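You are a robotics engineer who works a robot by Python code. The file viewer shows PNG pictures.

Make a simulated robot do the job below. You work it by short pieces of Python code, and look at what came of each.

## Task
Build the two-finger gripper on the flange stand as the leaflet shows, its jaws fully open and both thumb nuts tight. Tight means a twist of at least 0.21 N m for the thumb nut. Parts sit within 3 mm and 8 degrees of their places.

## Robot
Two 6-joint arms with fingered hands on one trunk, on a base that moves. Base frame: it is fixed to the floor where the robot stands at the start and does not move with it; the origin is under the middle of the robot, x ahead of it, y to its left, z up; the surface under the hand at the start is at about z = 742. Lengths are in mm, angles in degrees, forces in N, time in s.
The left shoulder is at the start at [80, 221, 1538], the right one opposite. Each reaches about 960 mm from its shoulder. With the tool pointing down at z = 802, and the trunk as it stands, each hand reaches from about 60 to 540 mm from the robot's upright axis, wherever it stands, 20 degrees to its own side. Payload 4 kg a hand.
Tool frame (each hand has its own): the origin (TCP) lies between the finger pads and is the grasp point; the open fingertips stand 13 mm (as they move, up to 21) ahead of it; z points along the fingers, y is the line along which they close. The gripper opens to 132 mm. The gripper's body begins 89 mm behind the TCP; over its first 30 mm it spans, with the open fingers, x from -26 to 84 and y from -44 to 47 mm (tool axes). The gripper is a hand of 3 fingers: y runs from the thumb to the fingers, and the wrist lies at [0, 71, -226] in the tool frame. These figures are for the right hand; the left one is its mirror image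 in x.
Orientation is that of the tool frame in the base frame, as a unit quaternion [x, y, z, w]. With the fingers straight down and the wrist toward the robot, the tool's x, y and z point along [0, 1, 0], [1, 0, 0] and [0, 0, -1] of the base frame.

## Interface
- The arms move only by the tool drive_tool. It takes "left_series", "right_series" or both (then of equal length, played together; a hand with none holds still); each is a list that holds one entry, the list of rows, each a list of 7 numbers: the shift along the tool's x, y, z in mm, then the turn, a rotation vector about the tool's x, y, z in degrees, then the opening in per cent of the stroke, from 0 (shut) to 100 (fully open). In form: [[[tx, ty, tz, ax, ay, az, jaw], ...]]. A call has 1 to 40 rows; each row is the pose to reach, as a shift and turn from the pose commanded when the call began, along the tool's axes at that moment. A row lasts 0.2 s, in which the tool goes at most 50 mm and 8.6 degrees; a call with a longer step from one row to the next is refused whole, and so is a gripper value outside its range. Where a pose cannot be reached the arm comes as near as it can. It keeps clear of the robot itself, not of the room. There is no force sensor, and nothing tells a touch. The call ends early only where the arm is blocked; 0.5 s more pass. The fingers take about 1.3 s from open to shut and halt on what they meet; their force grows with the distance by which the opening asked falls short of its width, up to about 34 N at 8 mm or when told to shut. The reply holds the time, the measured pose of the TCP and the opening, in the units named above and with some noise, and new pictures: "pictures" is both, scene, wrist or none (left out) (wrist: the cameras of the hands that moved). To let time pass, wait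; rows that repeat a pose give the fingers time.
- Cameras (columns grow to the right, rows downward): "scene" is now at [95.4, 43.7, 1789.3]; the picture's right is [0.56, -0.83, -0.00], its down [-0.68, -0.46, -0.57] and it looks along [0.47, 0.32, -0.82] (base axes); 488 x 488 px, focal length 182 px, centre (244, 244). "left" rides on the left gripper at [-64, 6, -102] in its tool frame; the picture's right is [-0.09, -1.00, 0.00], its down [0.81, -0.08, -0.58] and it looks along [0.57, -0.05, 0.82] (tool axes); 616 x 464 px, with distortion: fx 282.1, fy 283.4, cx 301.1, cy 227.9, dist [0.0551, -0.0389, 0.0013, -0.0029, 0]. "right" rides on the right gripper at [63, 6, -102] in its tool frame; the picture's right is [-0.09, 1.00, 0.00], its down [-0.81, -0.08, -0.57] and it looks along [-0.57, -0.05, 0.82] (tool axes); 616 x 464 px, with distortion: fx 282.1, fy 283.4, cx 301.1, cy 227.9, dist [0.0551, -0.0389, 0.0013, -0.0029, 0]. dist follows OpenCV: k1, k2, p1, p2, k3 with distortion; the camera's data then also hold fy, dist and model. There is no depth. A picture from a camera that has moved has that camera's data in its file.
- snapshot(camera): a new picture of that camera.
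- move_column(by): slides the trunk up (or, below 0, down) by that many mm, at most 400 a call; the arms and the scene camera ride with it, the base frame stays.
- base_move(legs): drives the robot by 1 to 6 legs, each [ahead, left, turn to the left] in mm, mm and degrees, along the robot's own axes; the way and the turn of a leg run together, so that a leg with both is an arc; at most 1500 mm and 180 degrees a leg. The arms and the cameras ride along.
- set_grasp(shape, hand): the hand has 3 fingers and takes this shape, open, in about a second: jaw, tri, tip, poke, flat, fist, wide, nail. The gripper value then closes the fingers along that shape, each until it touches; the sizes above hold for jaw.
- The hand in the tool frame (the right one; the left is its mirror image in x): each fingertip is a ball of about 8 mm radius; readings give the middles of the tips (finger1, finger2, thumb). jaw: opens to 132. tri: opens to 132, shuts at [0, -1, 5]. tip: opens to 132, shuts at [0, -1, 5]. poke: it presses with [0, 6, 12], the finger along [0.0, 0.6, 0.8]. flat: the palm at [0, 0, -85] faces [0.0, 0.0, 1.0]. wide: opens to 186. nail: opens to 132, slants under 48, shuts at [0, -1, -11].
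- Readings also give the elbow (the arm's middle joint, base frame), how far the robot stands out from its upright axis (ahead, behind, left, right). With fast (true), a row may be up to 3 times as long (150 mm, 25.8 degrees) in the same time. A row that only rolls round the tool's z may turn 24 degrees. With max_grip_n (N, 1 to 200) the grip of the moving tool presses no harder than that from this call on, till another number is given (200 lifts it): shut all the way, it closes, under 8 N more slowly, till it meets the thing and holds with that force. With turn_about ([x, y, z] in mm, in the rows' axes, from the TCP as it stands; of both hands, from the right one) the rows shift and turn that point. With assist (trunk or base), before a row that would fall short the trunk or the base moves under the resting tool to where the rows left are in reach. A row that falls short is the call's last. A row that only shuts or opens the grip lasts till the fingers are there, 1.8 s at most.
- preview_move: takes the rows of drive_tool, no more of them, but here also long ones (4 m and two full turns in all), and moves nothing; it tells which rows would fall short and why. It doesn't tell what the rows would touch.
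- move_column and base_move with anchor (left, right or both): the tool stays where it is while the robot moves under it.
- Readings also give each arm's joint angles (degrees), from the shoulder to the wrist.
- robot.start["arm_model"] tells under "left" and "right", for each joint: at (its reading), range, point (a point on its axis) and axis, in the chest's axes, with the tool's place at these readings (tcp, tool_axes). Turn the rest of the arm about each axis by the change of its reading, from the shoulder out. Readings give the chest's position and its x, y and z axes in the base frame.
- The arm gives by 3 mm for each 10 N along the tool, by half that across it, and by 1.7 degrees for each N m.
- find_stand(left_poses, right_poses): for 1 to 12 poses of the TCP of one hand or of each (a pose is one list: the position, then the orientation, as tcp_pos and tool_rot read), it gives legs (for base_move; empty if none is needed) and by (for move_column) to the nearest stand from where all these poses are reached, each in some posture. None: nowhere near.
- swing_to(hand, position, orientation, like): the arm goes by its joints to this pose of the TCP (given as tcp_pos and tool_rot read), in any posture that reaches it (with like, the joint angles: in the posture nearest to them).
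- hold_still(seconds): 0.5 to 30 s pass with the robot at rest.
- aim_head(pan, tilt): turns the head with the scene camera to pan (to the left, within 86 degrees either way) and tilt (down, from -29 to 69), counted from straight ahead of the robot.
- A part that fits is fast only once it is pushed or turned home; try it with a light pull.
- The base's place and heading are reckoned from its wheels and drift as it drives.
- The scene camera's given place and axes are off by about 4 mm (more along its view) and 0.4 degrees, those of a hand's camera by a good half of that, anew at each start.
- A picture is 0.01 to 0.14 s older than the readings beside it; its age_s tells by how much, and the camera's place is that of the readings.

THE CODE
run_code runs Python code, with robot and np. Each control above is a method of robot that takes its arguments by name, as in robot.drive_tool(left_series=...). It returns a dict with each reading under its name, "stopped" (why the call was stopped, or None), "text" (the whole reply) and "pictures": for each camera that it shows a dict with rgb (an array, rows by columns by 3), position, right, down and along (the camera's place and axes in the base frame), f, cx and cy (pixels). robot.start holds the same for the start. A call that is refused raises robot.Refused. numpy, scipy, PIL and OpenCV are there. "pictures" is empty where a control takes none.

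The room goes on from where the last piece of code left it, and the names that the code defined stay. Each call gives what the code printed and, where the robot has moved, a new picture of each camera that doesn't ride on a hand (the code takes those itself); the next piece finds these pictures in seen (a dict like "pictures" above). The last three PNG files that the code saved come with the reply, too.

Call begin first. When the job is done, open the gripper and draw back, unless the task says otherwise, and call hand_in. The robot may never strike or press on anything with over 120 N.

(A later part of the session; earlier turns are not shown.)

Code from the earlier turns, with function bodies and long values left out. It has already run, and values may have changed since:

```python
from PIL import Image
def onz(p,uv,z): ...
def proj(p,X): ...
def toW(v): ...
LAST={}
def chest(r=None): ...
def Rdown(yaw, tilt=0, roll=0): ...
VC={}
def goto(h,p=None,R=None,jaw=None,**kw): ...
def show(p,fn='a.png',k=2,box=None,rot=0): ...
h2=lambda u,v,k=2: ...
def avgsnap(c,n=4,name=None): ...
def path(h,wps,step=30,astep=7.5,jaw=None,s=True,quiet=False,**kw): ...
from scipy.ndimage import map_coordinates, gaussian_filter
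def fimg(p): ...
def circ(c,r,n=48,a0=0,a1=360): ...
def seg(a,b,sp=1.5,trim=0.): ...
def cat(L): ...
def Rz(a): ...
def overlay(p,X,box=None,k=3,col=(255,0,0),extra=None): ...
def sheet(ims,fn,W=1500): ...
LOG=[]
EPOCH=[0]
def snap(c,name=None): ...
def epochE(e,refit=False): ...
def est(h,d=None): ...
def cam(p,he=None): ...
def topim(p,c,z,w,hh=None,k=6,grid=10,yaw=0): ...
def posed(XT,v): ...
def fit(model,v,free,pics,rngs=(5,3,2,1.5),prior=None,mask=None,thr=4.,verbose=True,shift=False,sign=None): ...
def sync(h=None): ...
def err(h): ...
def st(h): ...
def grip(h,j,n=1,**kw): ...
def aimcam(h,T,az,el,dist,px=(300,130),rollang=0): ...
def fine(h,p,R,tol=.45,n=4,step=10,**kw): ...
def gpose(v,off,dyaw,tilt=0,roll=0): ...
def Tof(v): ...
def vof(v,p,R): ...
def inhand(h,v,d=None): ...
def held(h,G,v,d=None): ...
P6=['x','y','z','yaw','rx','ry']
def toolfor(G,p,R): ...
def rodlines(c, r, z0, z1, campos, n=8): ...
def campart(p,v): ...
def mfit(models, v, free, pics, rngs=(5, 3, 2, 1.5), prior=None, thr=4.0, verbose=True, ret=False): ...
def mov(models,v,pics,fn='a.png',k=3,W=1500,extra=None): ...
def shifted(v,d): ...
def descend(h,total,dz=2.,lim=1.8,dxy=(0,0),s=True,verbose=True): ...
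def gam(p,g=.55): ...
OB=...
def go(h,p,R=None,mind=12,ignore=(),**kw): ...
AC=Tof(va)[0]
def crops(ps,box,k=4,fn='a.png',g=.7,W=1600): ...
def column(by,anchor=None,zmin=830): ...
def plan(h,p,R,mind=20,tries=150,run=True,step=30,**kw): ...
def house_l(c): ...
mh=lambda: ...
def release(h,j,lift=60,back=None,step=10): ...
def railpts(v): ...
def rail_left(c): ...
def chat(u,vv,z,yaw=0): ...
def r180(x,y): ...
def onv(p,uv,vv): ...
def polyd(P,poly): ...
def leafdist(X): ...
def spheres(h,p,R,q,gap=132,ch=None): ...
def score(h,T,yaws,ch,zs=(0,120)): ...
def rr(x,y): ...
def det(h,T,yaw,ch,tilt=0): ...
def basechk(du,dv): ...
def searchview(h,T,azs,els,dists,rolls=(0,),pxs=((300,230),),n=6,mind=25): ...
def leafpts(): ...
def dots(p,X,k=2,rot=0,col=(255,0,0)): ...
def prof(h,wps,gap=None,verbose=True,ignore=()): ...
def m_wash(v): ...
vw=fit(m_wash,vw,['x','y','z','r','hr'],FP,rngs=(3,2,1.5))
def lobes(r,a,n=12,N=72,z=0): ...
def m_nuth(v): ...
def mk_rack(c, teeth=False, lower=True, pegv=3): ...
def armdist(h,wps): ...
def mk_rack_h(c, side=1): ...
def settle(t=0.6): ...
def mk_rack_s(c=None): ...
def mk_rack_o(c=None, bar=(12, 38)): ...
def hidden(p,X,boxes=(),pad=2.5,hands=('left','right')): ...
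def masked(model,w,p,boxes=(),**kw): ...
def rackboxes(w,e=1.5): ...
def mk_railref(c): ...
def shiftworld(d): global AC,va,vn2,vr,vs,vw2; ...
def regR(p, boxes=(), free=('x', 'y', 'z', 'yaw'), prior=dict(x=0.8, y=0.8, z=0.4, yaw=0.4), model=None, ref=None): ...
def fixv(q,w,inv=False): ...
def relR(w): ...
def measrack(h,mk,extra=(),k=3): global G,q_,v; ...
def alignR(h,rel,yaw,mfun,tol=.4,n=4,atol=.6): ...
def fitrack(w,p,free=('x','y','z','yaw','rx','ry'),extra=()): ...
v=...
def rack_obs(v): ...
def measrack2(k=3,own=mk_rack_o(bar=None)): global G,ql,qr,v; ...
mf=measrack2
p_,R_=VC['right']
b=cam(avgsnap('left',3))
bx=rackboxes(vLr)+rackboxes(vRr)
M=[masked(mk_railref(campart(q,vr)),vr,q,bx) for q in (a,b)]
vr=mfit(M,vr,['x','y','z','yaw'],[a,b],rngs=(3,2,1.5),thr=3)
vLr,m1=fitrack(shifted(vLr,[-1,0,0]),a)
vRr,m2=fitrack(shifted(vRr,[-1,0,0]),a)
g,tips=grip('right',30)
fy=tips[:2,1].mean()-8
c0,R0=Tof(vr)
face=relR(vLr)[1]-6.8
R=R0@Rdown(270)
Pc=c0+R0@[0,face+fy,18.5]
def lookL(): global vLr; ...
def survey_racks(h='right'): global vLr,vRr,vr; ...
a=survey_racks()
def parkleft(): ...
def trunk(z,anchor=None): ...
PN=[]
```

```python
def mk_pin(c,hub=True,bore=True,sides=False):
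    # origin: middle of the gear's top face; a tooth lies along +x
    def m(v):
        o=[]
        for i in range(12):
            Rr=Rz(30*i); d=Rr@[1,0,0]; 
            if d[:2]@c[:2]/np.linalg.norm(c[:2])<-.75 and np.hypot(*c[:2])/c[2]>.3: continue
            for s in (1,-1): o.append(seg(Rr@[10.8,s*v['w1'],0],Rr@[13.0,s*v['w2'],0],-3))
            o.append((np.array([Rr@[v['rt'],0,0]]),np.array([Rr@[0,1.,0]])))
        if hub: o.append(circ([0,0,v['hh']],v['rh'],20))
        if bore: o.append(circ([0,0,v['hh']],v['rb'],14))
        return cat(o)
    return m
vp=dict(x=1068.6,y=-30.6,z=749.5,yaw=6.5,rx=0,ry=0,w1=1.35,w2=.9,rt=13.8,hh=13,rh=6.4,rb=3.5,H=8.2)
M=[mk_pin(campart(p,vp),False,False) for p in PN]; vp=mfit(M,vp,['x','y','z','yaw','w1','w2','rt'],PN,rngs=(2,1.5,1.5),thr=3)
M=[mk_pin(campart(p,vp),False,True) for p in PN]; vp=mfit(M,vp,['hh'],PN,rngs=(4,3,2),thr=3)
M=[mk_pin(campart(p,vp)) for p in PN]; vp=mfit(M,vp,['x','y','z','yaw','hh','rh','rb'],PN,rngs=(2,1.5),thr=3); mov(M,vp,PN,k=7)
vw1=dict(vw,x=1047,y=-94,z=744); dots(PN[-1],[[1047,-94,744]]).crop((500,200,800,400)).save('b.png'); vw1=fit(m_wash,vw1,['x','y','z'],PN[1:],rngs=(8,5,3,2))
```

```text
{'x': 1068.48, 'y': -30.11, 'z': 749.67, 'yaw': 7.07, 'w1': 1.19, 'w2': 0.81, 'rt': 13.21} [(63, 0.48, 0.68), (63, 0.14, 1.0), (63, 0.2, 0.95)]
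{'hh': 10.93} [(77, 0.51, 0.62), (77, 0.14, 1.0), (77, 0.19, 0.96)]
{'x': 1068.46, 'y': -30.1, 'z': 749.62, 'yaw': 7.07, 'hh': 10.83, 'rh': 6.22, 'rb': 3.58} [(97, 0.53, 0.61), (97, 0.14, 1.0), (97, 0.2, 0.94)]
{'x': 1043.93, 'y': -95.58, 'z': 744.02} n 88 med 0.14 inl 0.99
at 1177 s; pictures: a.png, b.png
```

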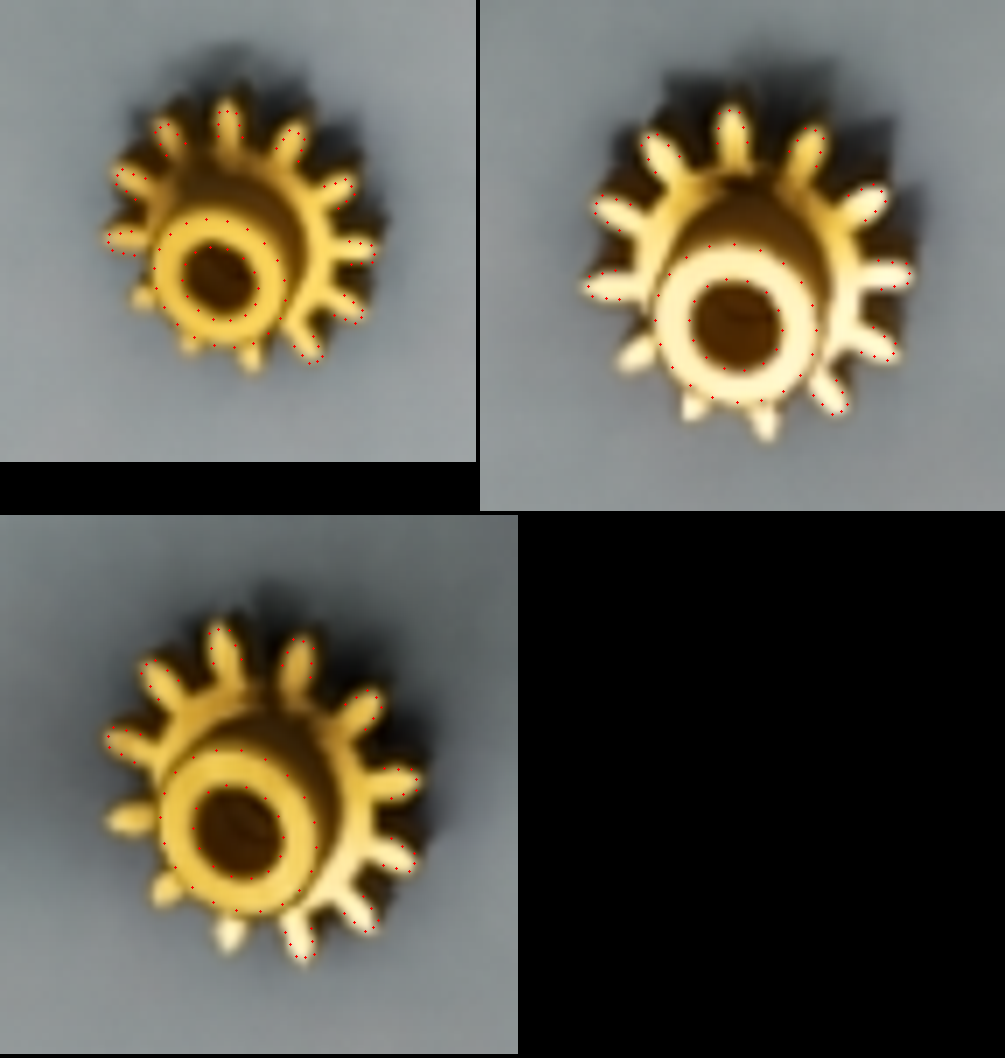

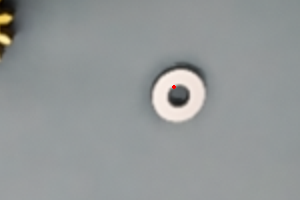

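```python
grip('right',21)
P,R=gpose(vp,[0,0,13.2],240); P=P-R@[0,2.8,0]
go('right',P+[0,0,22],R,ignore=('table',),step=12); settle(.5)
a=cam(avgsnap('right',3)); vp=mfit([masked(mk_pin(campart(a,vp)),vp,a,pad=0)],vp,['x','y','yaw'],[a],rngs=(3,2,1.5),thr=3)
P,R=gpose(vp,[0,0,13.2],240); P=P-R@[0,2.8,0]; goto('right',P+[0,0,6],R,step=8,quiet=True); fine('right',P,R,n=4)
a=cam(avgsnap('right',3)); w_=mfit([masked(mk_pin(campart(a,vp)),vp,a,pad=0)],vp,['x','y','z','yaw'],[a],rngs=(3,2,1.5),prior=dict(z=.3),thr=3); print(inhand('right',w_)[0])
crops([a],(200,140,440,320),k=5,fn='a.png',g=.8)
```

```text
right p [1070.48  -27.78  783.78] err [ 0.93 -0.25 -1.04] [ 0.11  0.33 -0.08] gap 27.7 q [-10  32   0  46  39 -60 109]
{'x': 1068.6, 'y': -30.59, 'yaw': 6.8} [(97, 0.15, 1.0)]
right at [1069.76  -27.74  763.29] err [0.06 0.28 0.47] [ 0.01  0.11 -0.28] tries 4
{'x': 1068.4, 'y': -30.32, 'z': 749.64, 'yaw': 6.67} [(95, 0.18, 0.99)]
[-0.2   2.9  13.64]
at 1187 s; pictures: scene, a.png
```

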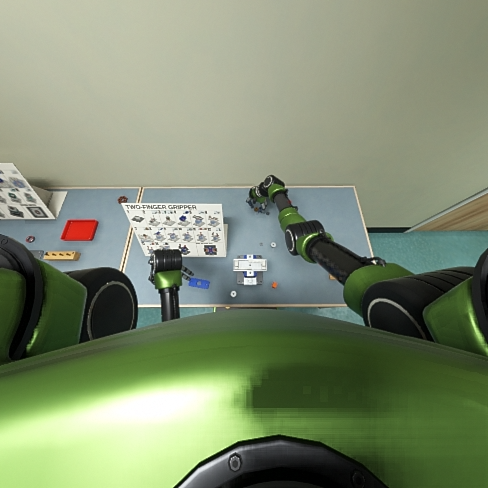

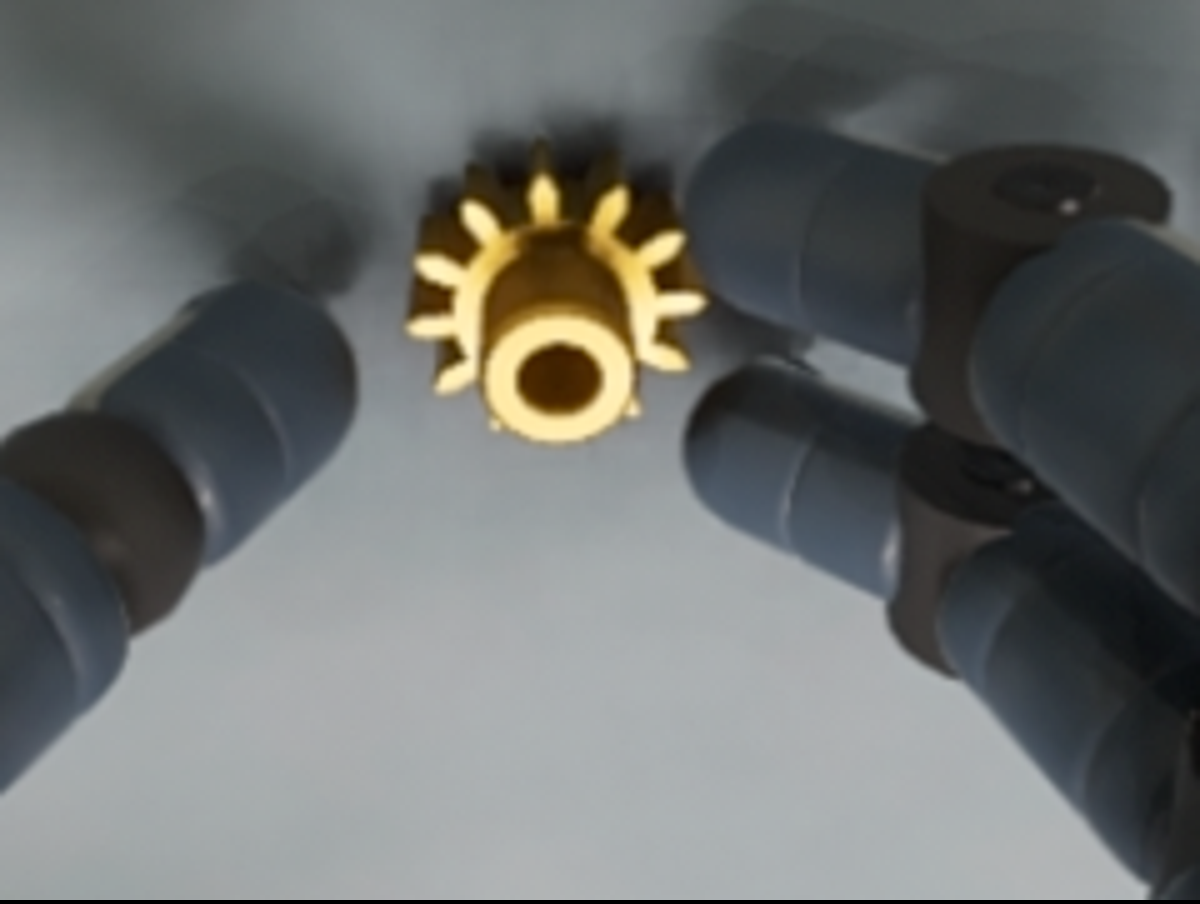

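```python
print(grip('right',0,max_grip_n=6)); settle(.6); st('right')
a1=cam(avgsnap('right',2))
p_,R_=VC['right']; goto('right',p_+[0,0,8],R_,s=False,step=4); settle(.6)
v=shifted(w_,[0,0,7.6]); out=[]
for i in range(2):
    a=cam(avgsnap('right',3)); m=masked(mk_pin(campart(a,v)),v,a,pad=0); v=mfit([m],v,P6,[a],rngs=(5,3,2,1.5),prior=dict(z=.7,rx=4,ry=4),thr=3); G=inhand('right',v); print(G[0],LAST['right_finger_gap'],LAST['right_fingertips']); out.append(overlay(gam(a,.8),posed(m(v),v)[0],k=7))
    if i==0: settle(3)
sheet(crops([a1],(240,160,400,290),k=4,fn=None,g=.8)+out,'a.png',1900)
```

```text
(9.4, array([[ 11.4,  12.4,   6. ],
       [-12.2,  14.1,   6.6],
       [ -0.1, -14.3,   4.3]]))
right p [1069.8   -27.76  763.26] err [0.1  0.26 0.44] [ 0.01  0.12 -0.28] gap 9.3 q [-11  33   0  40  40 -55 106]
right p [1068.65  -27.2   770.63] err [-1.05  0.81 -0.19] [-0.04  0.03 -0.22] gap 9.3 q [-11  32   0  43  39 -57 107]
{'x': 1069.12, 'y': -30.1, 'z': 757.28, 'yaw': 9.06, 'rx': -1.1, 'ry': -1.67} [(32, 0.46, 0.56)]
[ 2.05  2.39 13.24] 9.3 [[11.4, 12.4, 6.0], [-12.2, 14.1, 6.6], [-0.2, -13.1, 3.6]]
{'x': 1069.7, 'y': -29.29, 'z': 757.3, 'yaw': 6.6, 'rx': 1.22, 'ry': -1.52} [(28, 0.53, 0.57)]
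[ 2.26  1.42 13.22] 9.3 [[11.4, 12.4, 6.0], [-12.2, 14.1, 6.6], [-0.2, -13.1, 3.6]]
at 1193 s; pictures: scene, a.png
```

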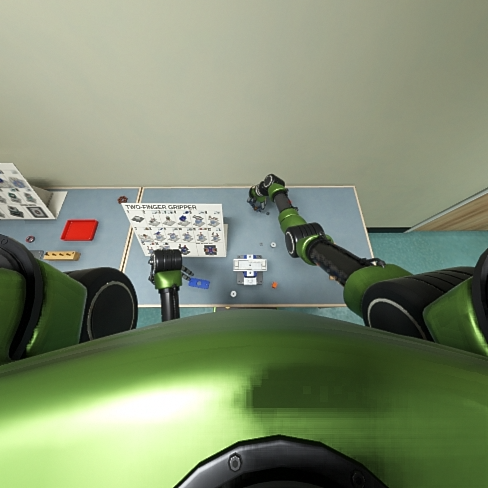

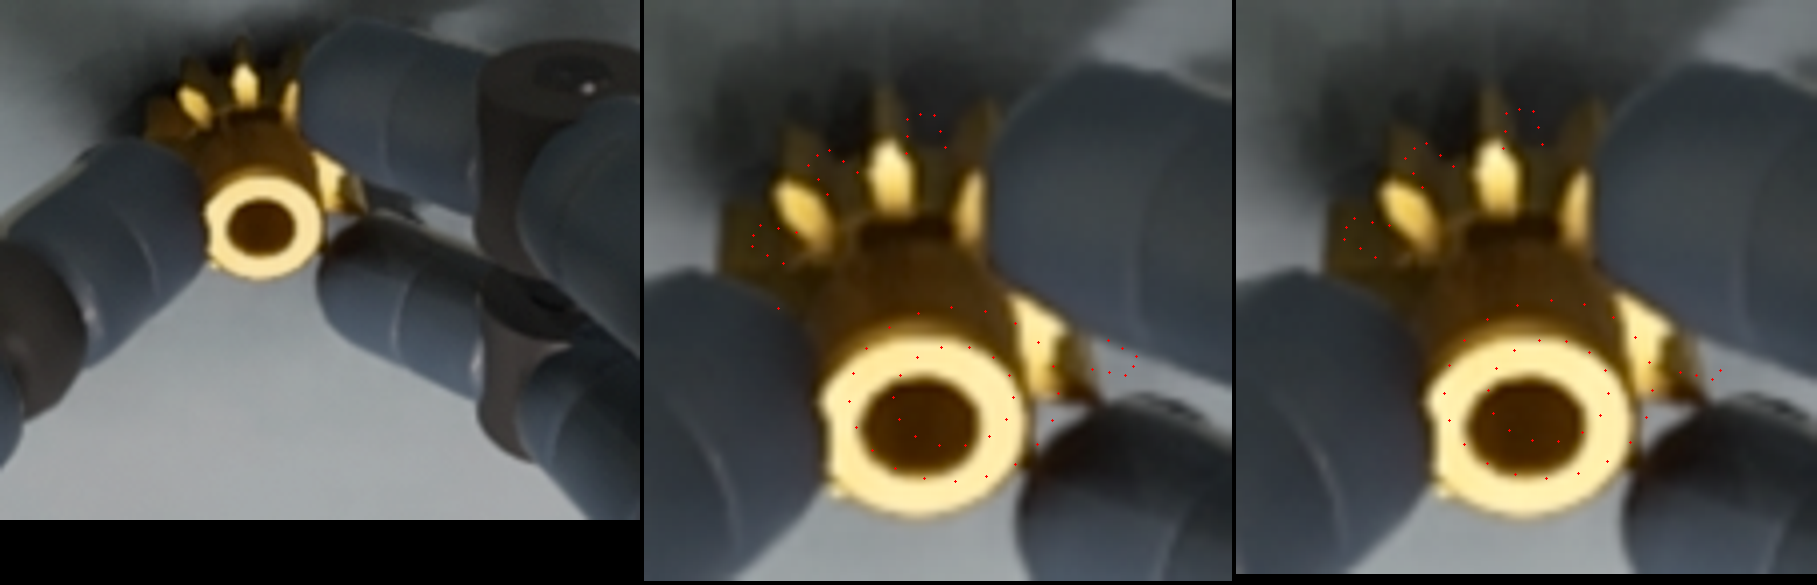

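```python
def pin_own(v):
    o=[circ([0,0,v['hh']],v['rh'],20),circ([0,0,v['hh']],v['rb'],14)]
    for i in v['ti']:
        Rr=Rz(30*i)
        for s in (1,-1): o.append(seg(Rr@[10.3,s*v['w1'],0],Rr@[12.8,s*v['w2'],0],-4))
        o.append((np.array([Rr@[v['rt'],0,0]]),np.array([Rr@[0,1.,0]])))
    return cat(o)
tp,tR=est('right'); v=vof(vp,tp+tR@[-.3,.3,13.6],Rz(6.7)); cc=campart(a,v); i0=int(round(np.degrees(np.arctan2(cc[1],cc[0]))/30)); v['ti']=(i0,i0+1); print(i0,cc)
v=mfit([lambda v:cat([circ([0,0,v['hh']],v['rh'],20),circ([0,0,v['hh']],v['rb'],14)])],v,['x','y'],[a],rngs=(3,2,1.5),thr=3)
v=mfit([pin_own],v,P6,[a],rngs=(3,2,1.5),prior=dict(z=.7,rx=3,ry=3),thr=3); G=inhand('right',v); print(G[0])
overlay(gam(a,.8),np.r_[posed(pin_own(v),v)[0]],k=9).save('a.png')
```

```text
-1 [ 53.62 -35.85 111.36]
{'x': 1067.72, 'y': -27.08} [(34, 0.14, 0.94)]
{'x': 1067.83, 'y': -27.01, 'z': 757.08, 'yaw': 8.92, 'rx': 0.58, 'ry': -0.11} [(52, 0.11, 0.94)]
[-0.36  0.08 13.44]
at 1193 s; pictures: a.png
```

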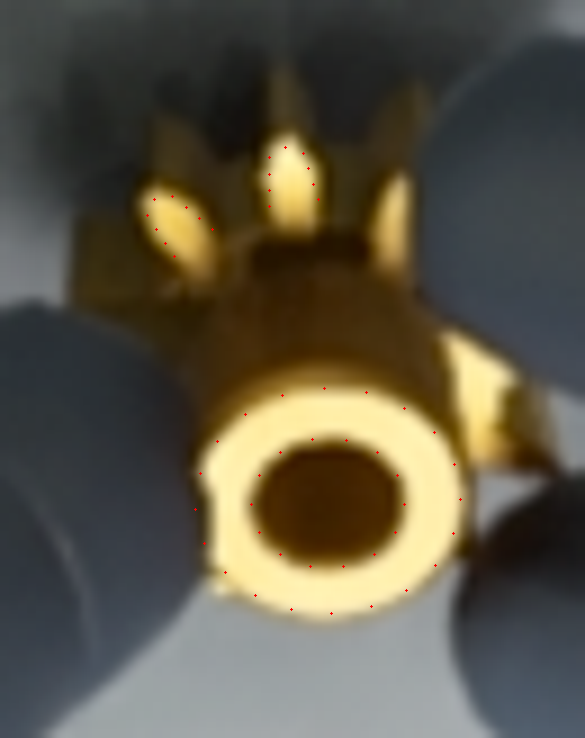

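```python
vPin=dict(v); GP=G
w=[([1067,-27,800],est('right')[1]),([900,-60,800],Rdown(262))]
assert prof('right',w)>15
path('right',w[:1],step=8,quiet=True); path('right',w[1:],step=15,astep=4)
trunk(1560)
a=cam(avgsnap('right',3)); v=held('right',G,v); v=mfit([pin_own],v,P6,[a],rngs=(3,2,1.5),prior=dict(z=.7,rx=3,ry=3),thr=3); G=inhand('right',v); print(G[0],LAST['right_fingertips'])
overlay(gam(a,.8),np.r_[posed(pin_own(v),v)[0]],k=6).save('a.png')
o=searchview('left',AC+[0,0,66],(130,140,150,160),(14,22),(200,230),(0,15,-15),((300,300),),n=10)
```

```text
margin 34.1 leaflet 73 obst 29 j6 59 q [-10.   3.   0.  90.  38. -81. 105.]
right p [900.85 -60.48 802.71] err [ 0.85 -0.48  2.71] [ 0.08 -0.25  0.02] gap 9.3 q [ -9   2   0  91  38 -81 105]
chest [ 419.29   26.22 1558.5 ] [-812.0, 28.0] epoch 18
left p [ 692.09  329.9  1033.89] err [0. 0. 0.] [-0. -0.  0.] gap 131.0 q [   8  -35    0  136  -31  -77 -127]
right p [900.4  -60.25 940.49] err [0. 0. 0.] [ 0. -0.  0.] gap 9.1 q [ -9   2   0  91  38 -81 105]
epoch 18 4 [ 417.4    27.   1558.92]
{'x': 899.89, 'y': -60.3, 'z': 927.04, 'yaw': 24.88, 'rx': 0.89, 'ry': -0.01} [(51, 0.13, 0.9)]
[-0.53  0.11 13.45] [[11.4, 12.4, 6.0], [-12.2, 14.1, 6.6], [-0.2, -13.1, 3.6]]
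37 (130, 22, 200, 0, (300, 300)) [660.  80. 850.] [-65. -29.   0. 100. -45. -69. -55.]
36 (130, 22, 200, -15, (300, 300)) [653.  73. 851.] [-52. -30.   0. 102. -30. -62. -65.]
35 (130, 14, 200, 0, (300, 300)) [660.  79. 837.] [-68. -31.   0.  96. -51. -63. -42.]
33 (140, 22, 200, 0, (300, 300)) [649.  68. 850.] [-73. -26.   0.  98. -42. -82. -44.]
33 (140, 22, 230, -15, (300, 300)) [622.  78. 862.] [-65. -33.   0. 106. -31. -74. -45.]
32 (130, 22, 230, 0, (300, 300)) [642. 101. 861.] [-68. -34.   0. 104. -45. -71. -53.]
31 (130, 14, 230, 0, (300, 300)) [642. 101. 844.] [-73. -35.   0.  99. -51. -66. -38.]
31 (130, 22, 230, -15, (300, 300)) [635.  95. 862.] [-52. -35.   0. 107. -30. -62. -65.]
31 (140, 14, 230, -15, (300, 300)) [621.  79. 846.] [-72. -35.   0. 101. -37. -67. -30.]
31 (150, 22, 230, -15, (300, 300)) [611.  60. 862.] [-74. -30.   0. 104. -28. -84. -29.]
at 1200 s; pictures: scene, a.png
```

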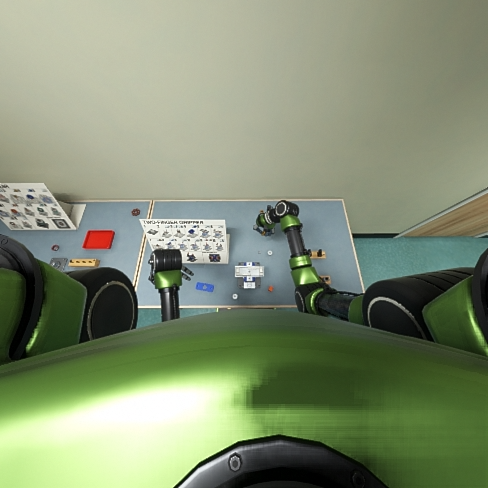

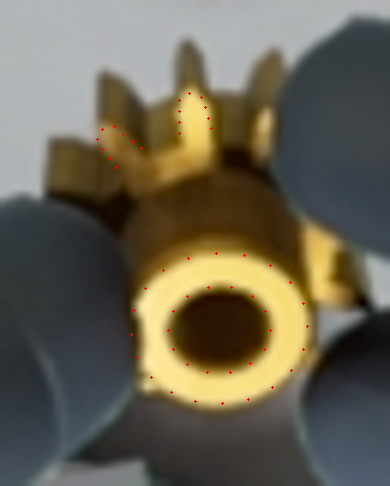

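```python
P,R=aimcam('left',AC+[0,0,66],135,22,230,(300,300)); plan('left',P,R)
c0,R0=Tof(vr); tp,tR=toolfor(G,[c0[0],c0[1],846.3+20+8.3],Rz(28.4))
w=[([790,-20,930],tR),(tp+[0,0,20],tR),(tp,tR),(tp-[0,0,34],tR)]
s_=prof('right',w,ignore=('rail','ears','shaft')); d_=armdist('right',w); print(d_)
assert s_>15 and d_>15
path('right',w[:3],step=15,astep=5); settle(.6)
a=cam(avgsnap('right',3)); b=cam(avgsnap('left',3)); v=held('right',G,v)
bx=rackboxes(vLr)+rackboxes(vRr)+[(v,(-14,-14,-9),(14,14,0))]
M=[masked(mk_railref(campart(q,vr)),vr,q,bx) for q in (a,b)]; vr=mfit(M,vr,['x','y','z','yaw'],[a,b],rngs=(3,2,1.5),thr=3)
qr,ql=regR(a,bx),regR(b,bx)
def mk_shaft(c,z0=-11,top=True):
    def m(v): return cat([rodlines([0,0],3,z0,-1.5,c,7)]+([circ([0,0,0],v['rt'],12)] if top else []))
    return m
vsh=dict(x=vr['x'],y=vr['y']-.2,z=846.3,yaw=0,rx=0,ry=0,rt=2.2); M=[mk_shaft(campart(qr,vsh)),mk_shaft(campart(ql,vsh),-5)]
vsh=mfit(M,vsh,['x','y','z','rt'],[qr,ql],rngs=(3,2,1.5),thr=3); print(relR(vsh))
sheet([overlay(gam(q,.7),np.r_[posed(m(vsh),vsh)[0],posed(mk_pin(campart(q,v))(v),v)[0]],k=7) for q,m in zip((qr,ql),M)],'a.png',1800)
```

```text
via [668.94 183.66 937.44]
left p [635.03  94.79 860.73] err [ 0.79  1.12 -0.17] [ 0.3  -0.33  0.04] gap 131.0 q [-75 -32   0 103 -43 -80 -45]
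margin 34.2 leaflet 116 obst 13 j6 57 q [-33. -16.   0.  94.  36. -57. 113.]
59.2727841292097
right p [718.69  11.19 887.99] err [-1.21 -0.48 -0.07] [-0.05  0.28  0.02] gap 0.1 q [-33 -18   0 102  34 -62 116]
{'x': 719.0, 'y': 12.03, 'z': 839.85, 'yaw': 0.26} [(91, 0.28, 0.67), (129, 0.31, 0.69)]
reg right [-0.03 -0.03 -0.12] 0.0 94
reg left [ 0.2   0.02 -0.07] 0.09 137
{'x': 719.76, 'y': 11.77, 'z': 845.1, 'rt': 1.71} [(11, 0.78, 0.36), (26, 0.18, 0.96)]
[ 0.78 -0.26  5.24]
at 1207 s; pictures: scene, a.png
```

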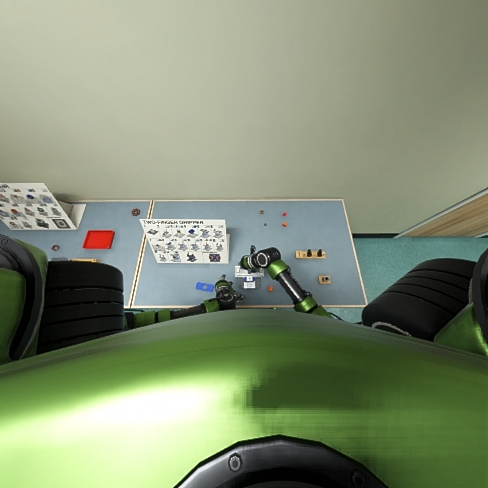

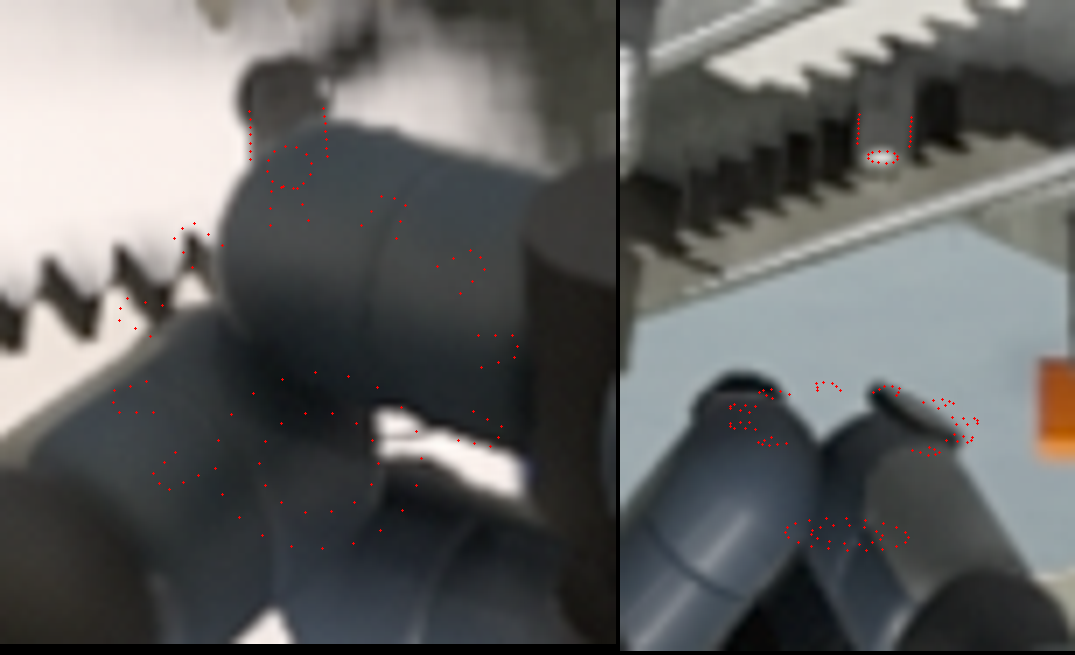

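```python
for d in LOG[-12:]: print(d['time'],d['right_finger_gap'],toW(d['right_tcp_pos']).round(),d['right_fingertips'])
s=snap('scene'); show(s,'c.png',6,box=(170,180,370,330))
sheet([Image.fromarray(q['rgb']).resize((924,696)) for q in (a,b)],'a.png',1900)
```

```text
1188.0 9.4 [1071.  -28.  764.] [[11.4, 12.4, 6.0], [-12.2, 14.1, 6.6], [-0.1, -14.3, 4.3]]
1188.6 9.3 [1071.  -28.  764.] [[11.4, 12.4, 6.0], [-12.2, 14.1, 6.6], [-0.2, -13.1, 3.6]]
1189.5 9.3 [1070.  -28.  772.] [[11.4, 12.4, 6.0], [-12.2, 14.1, 6.6], [-0.2, -13.1, 3.6]]
1190.1 9.3 [1070.  -28.  772.] [[11.4, 12.4, 6.0], [-12.2, 14.1, 6.6], [-0.2, -13.1, 3.6]]
1193.1 9.3 [1070.  -27.  772.] [[11.4, 12.4, 6.0], [-12.2, 14.1, 6.6], [-0.2, -13.1, 3.6]]
1194.3 9.3 [1068.  -28.  802.] [[11.4, 12.4, 6.0], [-12.2, 14.1, 6.6], [-0.2, -13.1, 3.6]]
1197.1 9.3 [902. -61. 803.] [[11.4, 12.4, 6.0], [-12.2, 14.1, 6.6], [-0.2, -13.1, 3.6]]
1199.3 9.1 [901. -61. 940.] [[11.4, 12.4, 6.0], [-12.2, 14.1, 6.6], [-0.2, -13.1, 3.6]]
1200.1 9.1 [901. -61. 941.] [[11.4, 12.4, 6.0], [-12.2, 14.1, 6.6], [-0.2, -13.1, 3.6]]
1202.9 9.1 [901. -61. 941.] [[11.4, 12.4, 6.0], [-12.2, 14.1, 6.6], [-0.2, -13.1, 3.6]]
1206.8 0.1 [718.  11. 889.] [[12.2, 2.8, 4.8], [-11.7, 4.0, 3.7], [-0.1, -3.9, 2.9]]
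1207.4 0.1 [718.  11. 889.] [[12.2, 2.8, 4.8], [-11.7, 4.0, 3.7], [-0.1, -3.9, 2.9]]
at 1207 s; pictures: c.png, a.png
```

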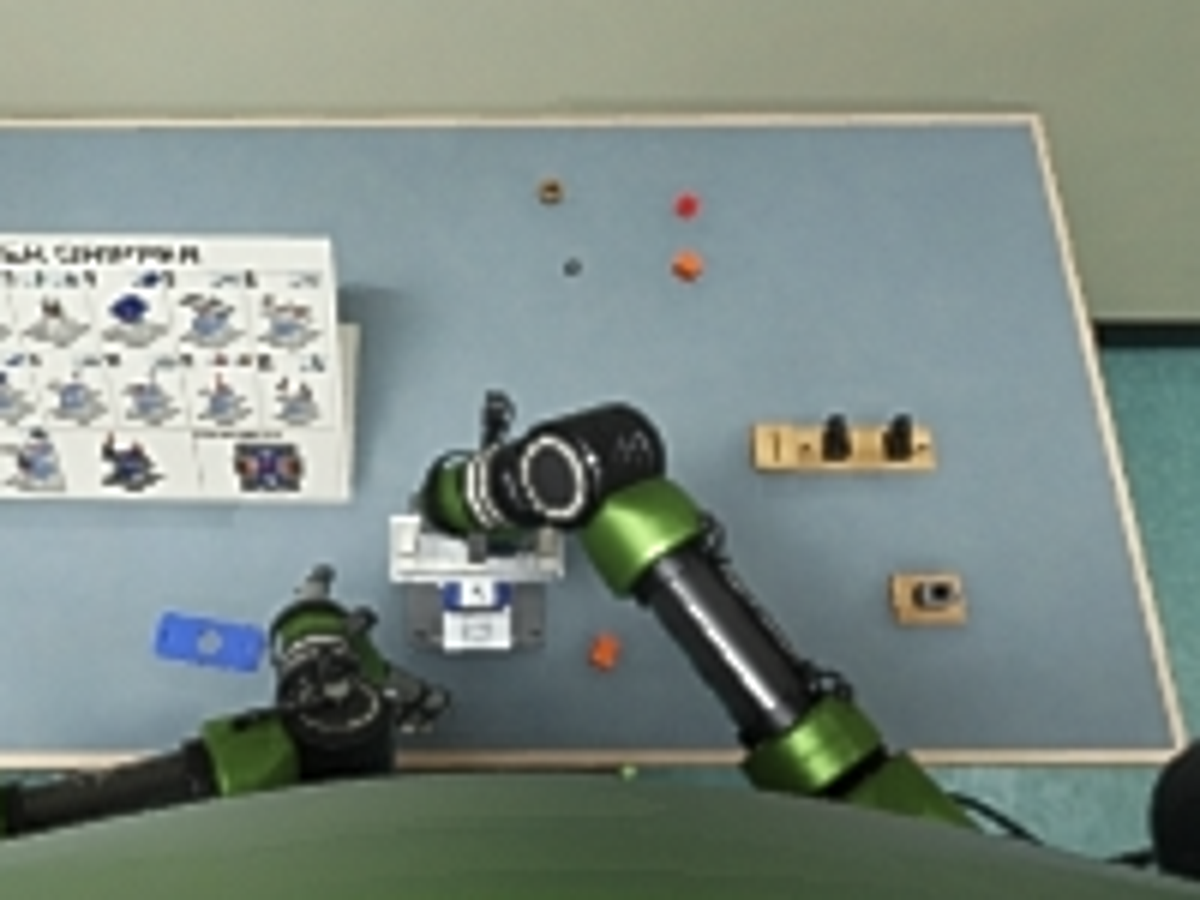

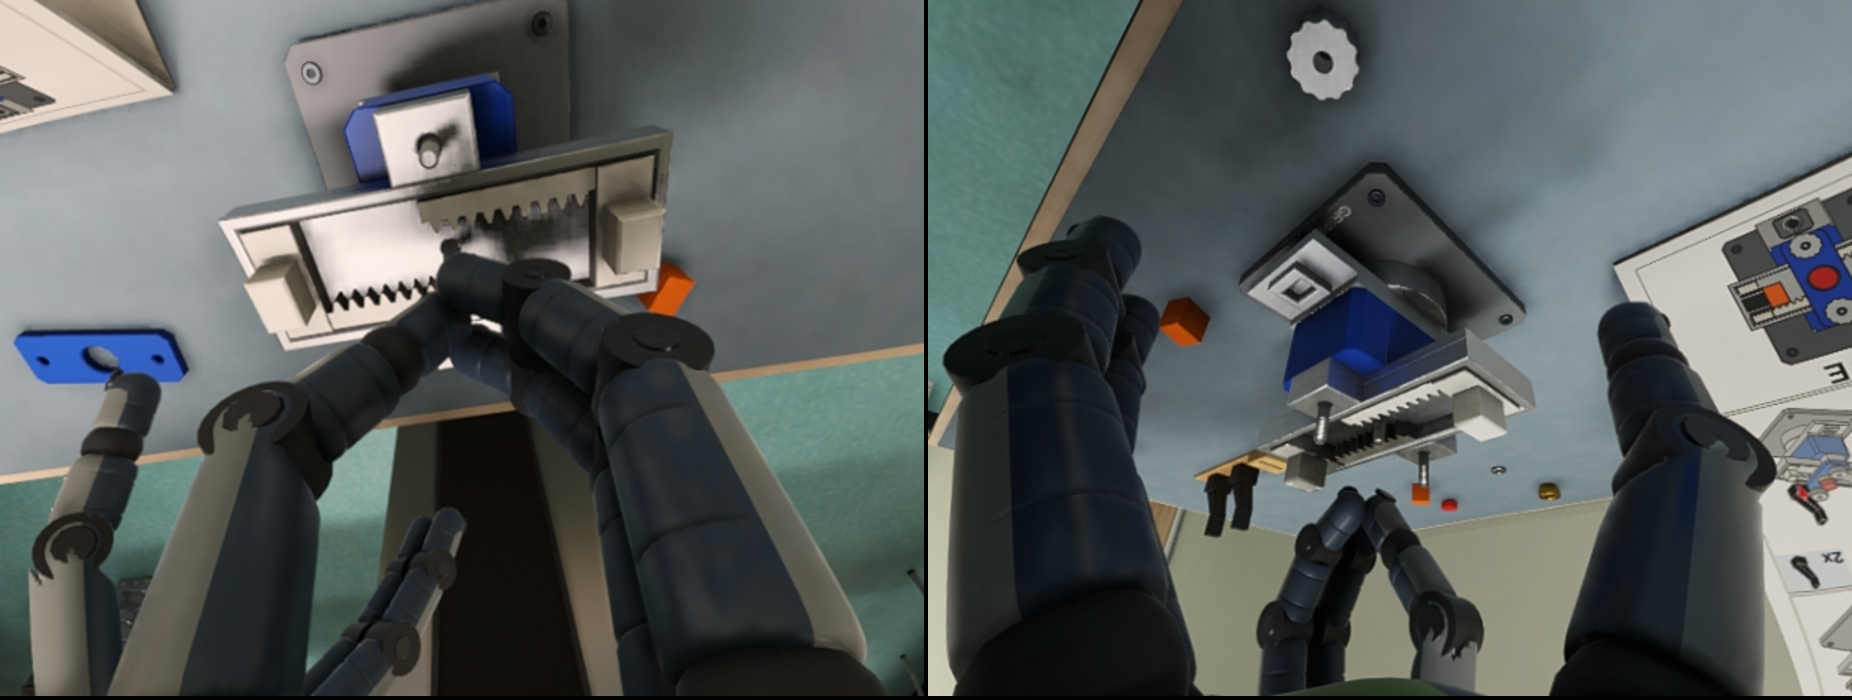

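```python
go('right',est('right')[0]+[0,0,50]); grip('right',100)
go('right',[830,-50,930],Rdown(262)); settle(.5); a=cam(avgsnap('right',2)); show(a,'a.png',2)
```

```text
right p [719.38  10.72 937.57] err [ 0.65 -0.47 -0.4 ] [-0.06 -0.01 -0.07] gap 0.1 q [-33 -19   0 111  32 -69 121]
right p [829.84 -48.99 931.1 ] err [-0.16  1.01  1.1 ] [-0.19 -0.32  0.2 ] gap 131.3 q [-13  -8   0 100  38 -78 108]
at 1212 s; pictures: scene, a.png
```

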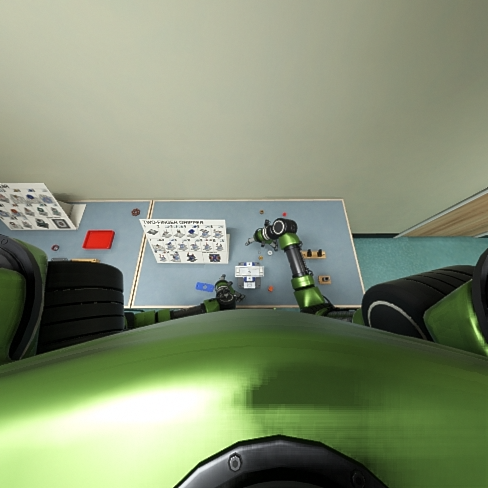

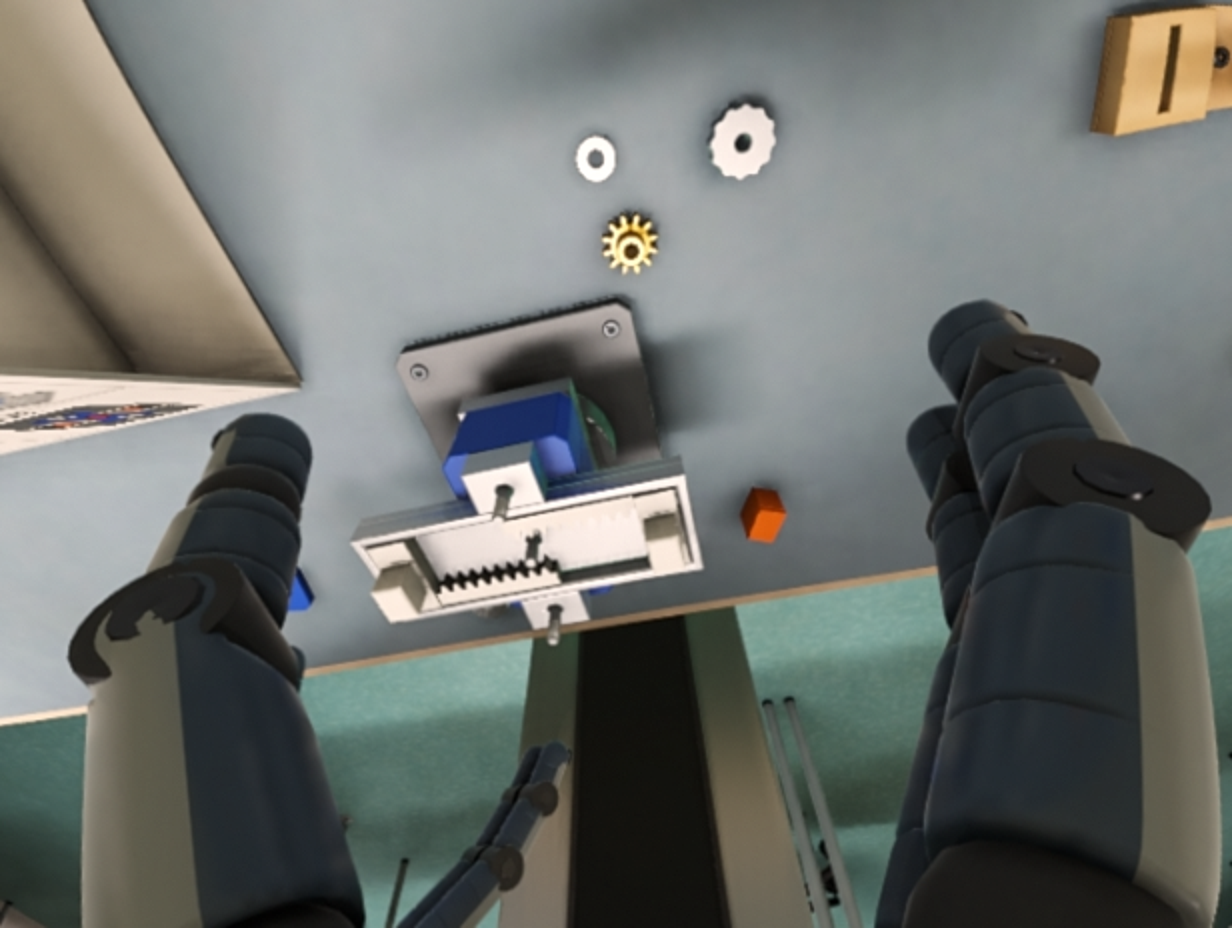

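```python
X=onz(a,h2(629,243),749.6); print(X)
go('right',[X[0]+8,X[1],800],Rdown(268),mind=8); settle(.6); a=cam(avgsnap('right',3))
topim(gam(a,.9),X,749.6,22,22,k=12,grid=5).save('a.png')
def pinphase(p,c,z):
    t=np.radians(np.arange(360)); Q=np.c_[c[0]+12*np.cos(t),c[1]+12*np.sin(t),np.full(360,z)]; uv=proj(p,Q); im=fimg(p)
    f=map_coordinates(im[...,0],[uv[:,1],uv[:,0]],order=1)-map_coordinates(im[...,2],[uv[:,1],uv[:,0]],order=1)
    return np.degrees(np.angle((f*np.exp(12j*t)).sum()))/12
vp.update(x=X[0],y=X[1],z=749.6,rx=0,ry=0)
vp=mfit([lambda v:cat([circ([0,0,v['hh']],v['rh'],20),circ([0,0,v['hh']],v['rb'],14)])],vp,['x','y'],[a],rngs=(4,3,2,1.5),thr=3)
vp['yaw']=pinphase(a,(vp['x'],vp['y']),749.6); print(vp['yaw'])
M=[mk_pin(campart(a,vp))]; vp=mfit(M,vp,['x','y','z','yaw'],[a],rngs=(2,1.5),prior=dict(z=.4),thr=3); mov(M,vp,[a],k=7,fn='b.png')
```

```text
[821.33 -58.59 749.6 ]
right p [827.92 -59.88 799.92] err [-1.4  -1.29 -0.08] [ 0.05  0.48 -0.37] gap 131.3 q [-11  -2   0  71  43 -66  86]
{'x': 820.12, 'y': -58.85} [(34, 0.14, 1.0)]
4.264057272095419
{'x': 820.17, 'y': -58.84, 'z': 749.63, 'yaw': 4.38} [(97, 0.14, 1.0)]
at 1215 s; pictures: scene, a.png, b.png
```

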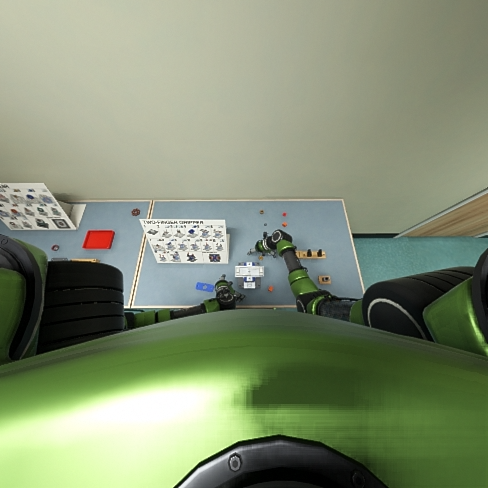

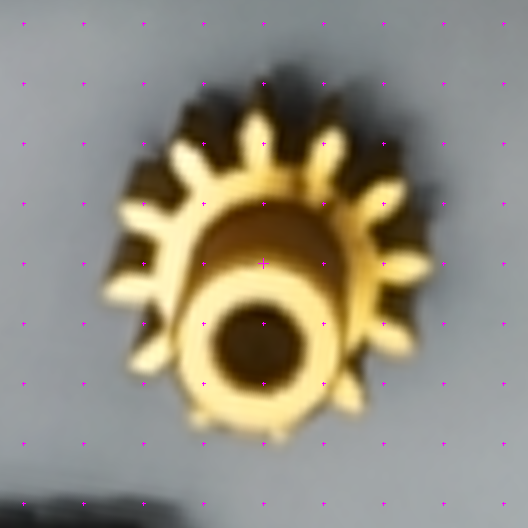

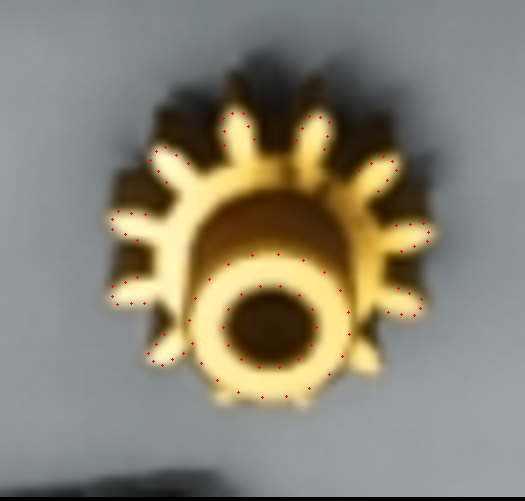

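```python
OB['nut2']=(841,870,-133,-104,752); OB['w2']=(851,870,-63,-44,744.5)
grip('right',26)
R=Rdown(vp['yaw']+255,-1.7); P=np.array([vp['x'],vp['y'],762.])-Rz(vp['yaw']+255)@[1.3,0,0]
go('right',P+[0,0,14],R,ignore=('table',),mind=4,step=10); fine('right',P,R,n=4)
a=cam(avgsnap('right',3)); w_=mfit([masked(mk_pin(campart(a,vp)),vp,a,pad=0)],vp,['x','y','z','yaw'],[a],rngs=(3,2,1.5),prior=dict(z=.3),thr=3); print(inhand('right',w_)[0])
ok=descend('right',9,1.2,1.0,s=False); print(LAST['right_fingertips'])
a=cam(avgsnap('right',3)); w_=mfit([masked(mk_pin(campart(a,vp)),vp,a,pad=0)],vp,['x','y','z','yaw'],[a],rngs=(3,2,1.5),prior=dict(z=.3),thr=3); print(inhand('right',w_)[0])
crops([a],(200,140,440,320),k=4,fn='a.png',g=.8)
```

```text
right p [820.34 -57.67 776.22] err [-0.08 -0.11  0.22] [ 0.08 -0.24  0.15] gap 35.0 q [-13  -2   0  67  43 -56  92]
right at [821.12 -57.38 761.83] err [ 0.71  0.18 -0.17] [ 0.05 -0.1   0.24] tries 4
{'x': 820.06, 'y': -58.69, 'z': 749.67, 'yaw': 4.59} [(104, 0.19, 0.97)]
[-0.83  1.13 12.2 ]
down 1.2 z 760.96 err [1.42 0.3  0.16] [ 0.04 -0.1   0.15] 35.0
down 2.4 z 759.04 err [ 0.73 -0.41 -0.56] [ 0.04 -0.06  0.14] 35.0
down 3.6 z 758.05 err [-0.07 -0.04 -0.35] [ 0.04 -0.06  0.15] 35.0
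down 4.8 z 757.2 err [ 0.8  -0.48 -0.  ] [ 0.03 -0.11  0.17] 35.0
down 6.0 z 756.54 err [0.81 0.09 0.54] [ 0.18 -0.14  0.06] 34.5
down 7.2 z 756.25 err [0.19 0.39 1.45] [ 0.31 -0.14  0.11] 34.7
[[11.4, 24.7, 5.2], [-11.6, 25.1, 5.5], [-0.1, -24.6, 3.8]]
{'x': 819.61, 'y': -59.26, 'z': 749.63, 'yaw': 4.43} [(104, 0.23, 0.97)]
[-0.61  2.08  6.67]
at 1230 s; pictures: scene, a.png
```

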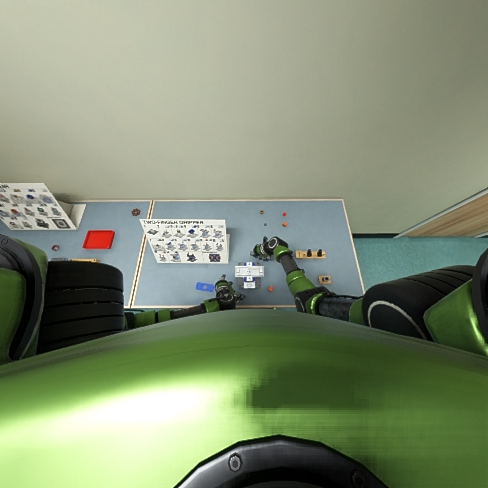

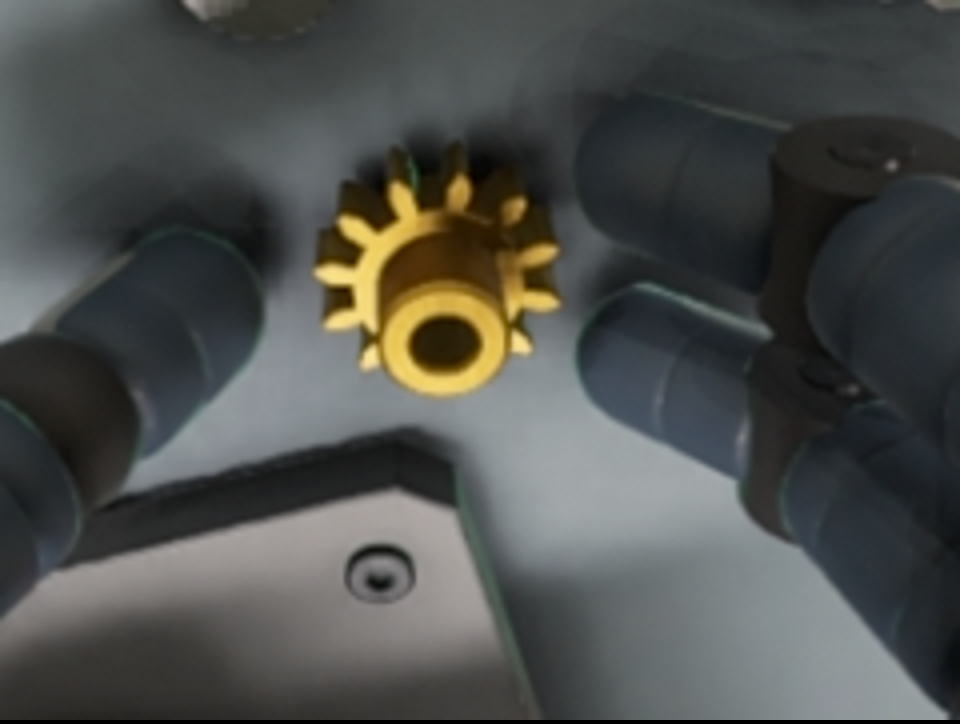

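```python
print(grip('right',0,max_grip_n=8)); settle(.6); st('right')
p_,R_=VC['right']; goto('right',p_+[0,0,6],R_,s=False,step=3); settle(.6)
def ringfit(v,a,r=(6,4,3,2)): return mfit([lambda v:cat([circ([0,0,v['hh']],v['rh'],20),circ([0,0,v['hh']],v['rb'],14)])],v,['x','y'],[a],rngs=r,thr=3,verbose=False)
tp,tR=est('right'); v=vof(w_,tp+tR@[-.2,1.5,6.7],Rz(4.4)); cc=campart(a,v); i0=int(np.floor(np.degrees(np.arctan2(cc[1],cc[0]))/30)); v['ti']=(i0-1,i0,i0+1,i0+2); print(i0,cc)
out=[]
for i in range(4):
    a=cam(avgsnap('right',3)); 
    if i==0: v=ringfit(v,a)
    else: v=held('right',G,v)
    m=masked(pin_own,v,a,pad=-1.5); v=mfit([m],v,P6,[a],rngs=(3,2,1.5),prior=dict(z=.7,rx=4,ry=4),thr=3); G=inhand('right',v); print(G[0],LAST['right_finger_gap'],LAST['right_fingertips'])
    if i in (0,3): out.append(overlay(gam(a,.8),posed(m(v),v)[0],k=7))
    if i<3:
        p_,R_=VC['right']; path('right',[(p_+[0,d,0],R_) for d in (8,-8,8,-8,0)],s=False,step=16,quiet=True); settle(3)
sheet(out,'a.png',1900)
```

```text
(21.6, array([[ 12.4,  14.5,   3.4],
       [-12.1,  15.6,   4.7],
       [  0. , -18.2,   2.7]]))
right p [822.4  -56.82 756.17] err [1.98 0.74 1.37] [ 0.1  -0.26  0.12] gap 21.4 q [-13   0   0  60  45 -53  88]
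right p [821.52 -57.26 760.55] err [ 1.11  0.3  -0.25] [ 0.08 -0.12  0.11] gap 18.6 q [-13   0   0  62  45 -54  89]
-1 [ 60.61 -16.81 100.45]
{'x': 822.81, 'y': -58.03, 'z': 753.48, 'yaw': 1.09, 'rx': -0.3, 'ry': -1.43} [(58, 0.33, 0.78)]
[1.38 0.4  7.08] 17.1 [[12.1, 13.6, 3.5], [-11.3, 14.2, 4.5], [-0.3, -14.8, 2.8]]
{'x': 823.05, 'y': -58.79, 'z': 754.59, 'yaw': -4.01, 'rx': -1.21, 'ry': -2.6} [(39, 0.62, 0.49)]
[ 1.95 -0.53  7.14] 14.6 [[11.9, 13.0, 4.7], [-12.1, 13.8, 3.7], [-0.7, -11.0, 2.3]]
{'x': 824.91, 'y': -59.87, 'z': 755.91, 'yaw': 0.05, 'rx': -3.19, 'ry': -4.03} [(39, 0.62, 0.46)]
[2.32 0.46 7.23] 10.4 [[12.3, 12.8, 6.2], [-12.2, 13.5, 5.6], [-0.5, -11.5, 3.5]]
{'x': 825.07, 'y': -60.28, 'z': 755.47, 'yaw': 0.54, 'rx': -4.05, 'ry': -3.44} [(40, 0.51, 0.52)]
[2.27 0.14 7.25] 9.4 [[11.4, 11.8, 5.7], [-12.2, 13.5, 5.6], [0.1, -12.2, 3.6]]
at 1248 s; pictures: scene, a.png
```

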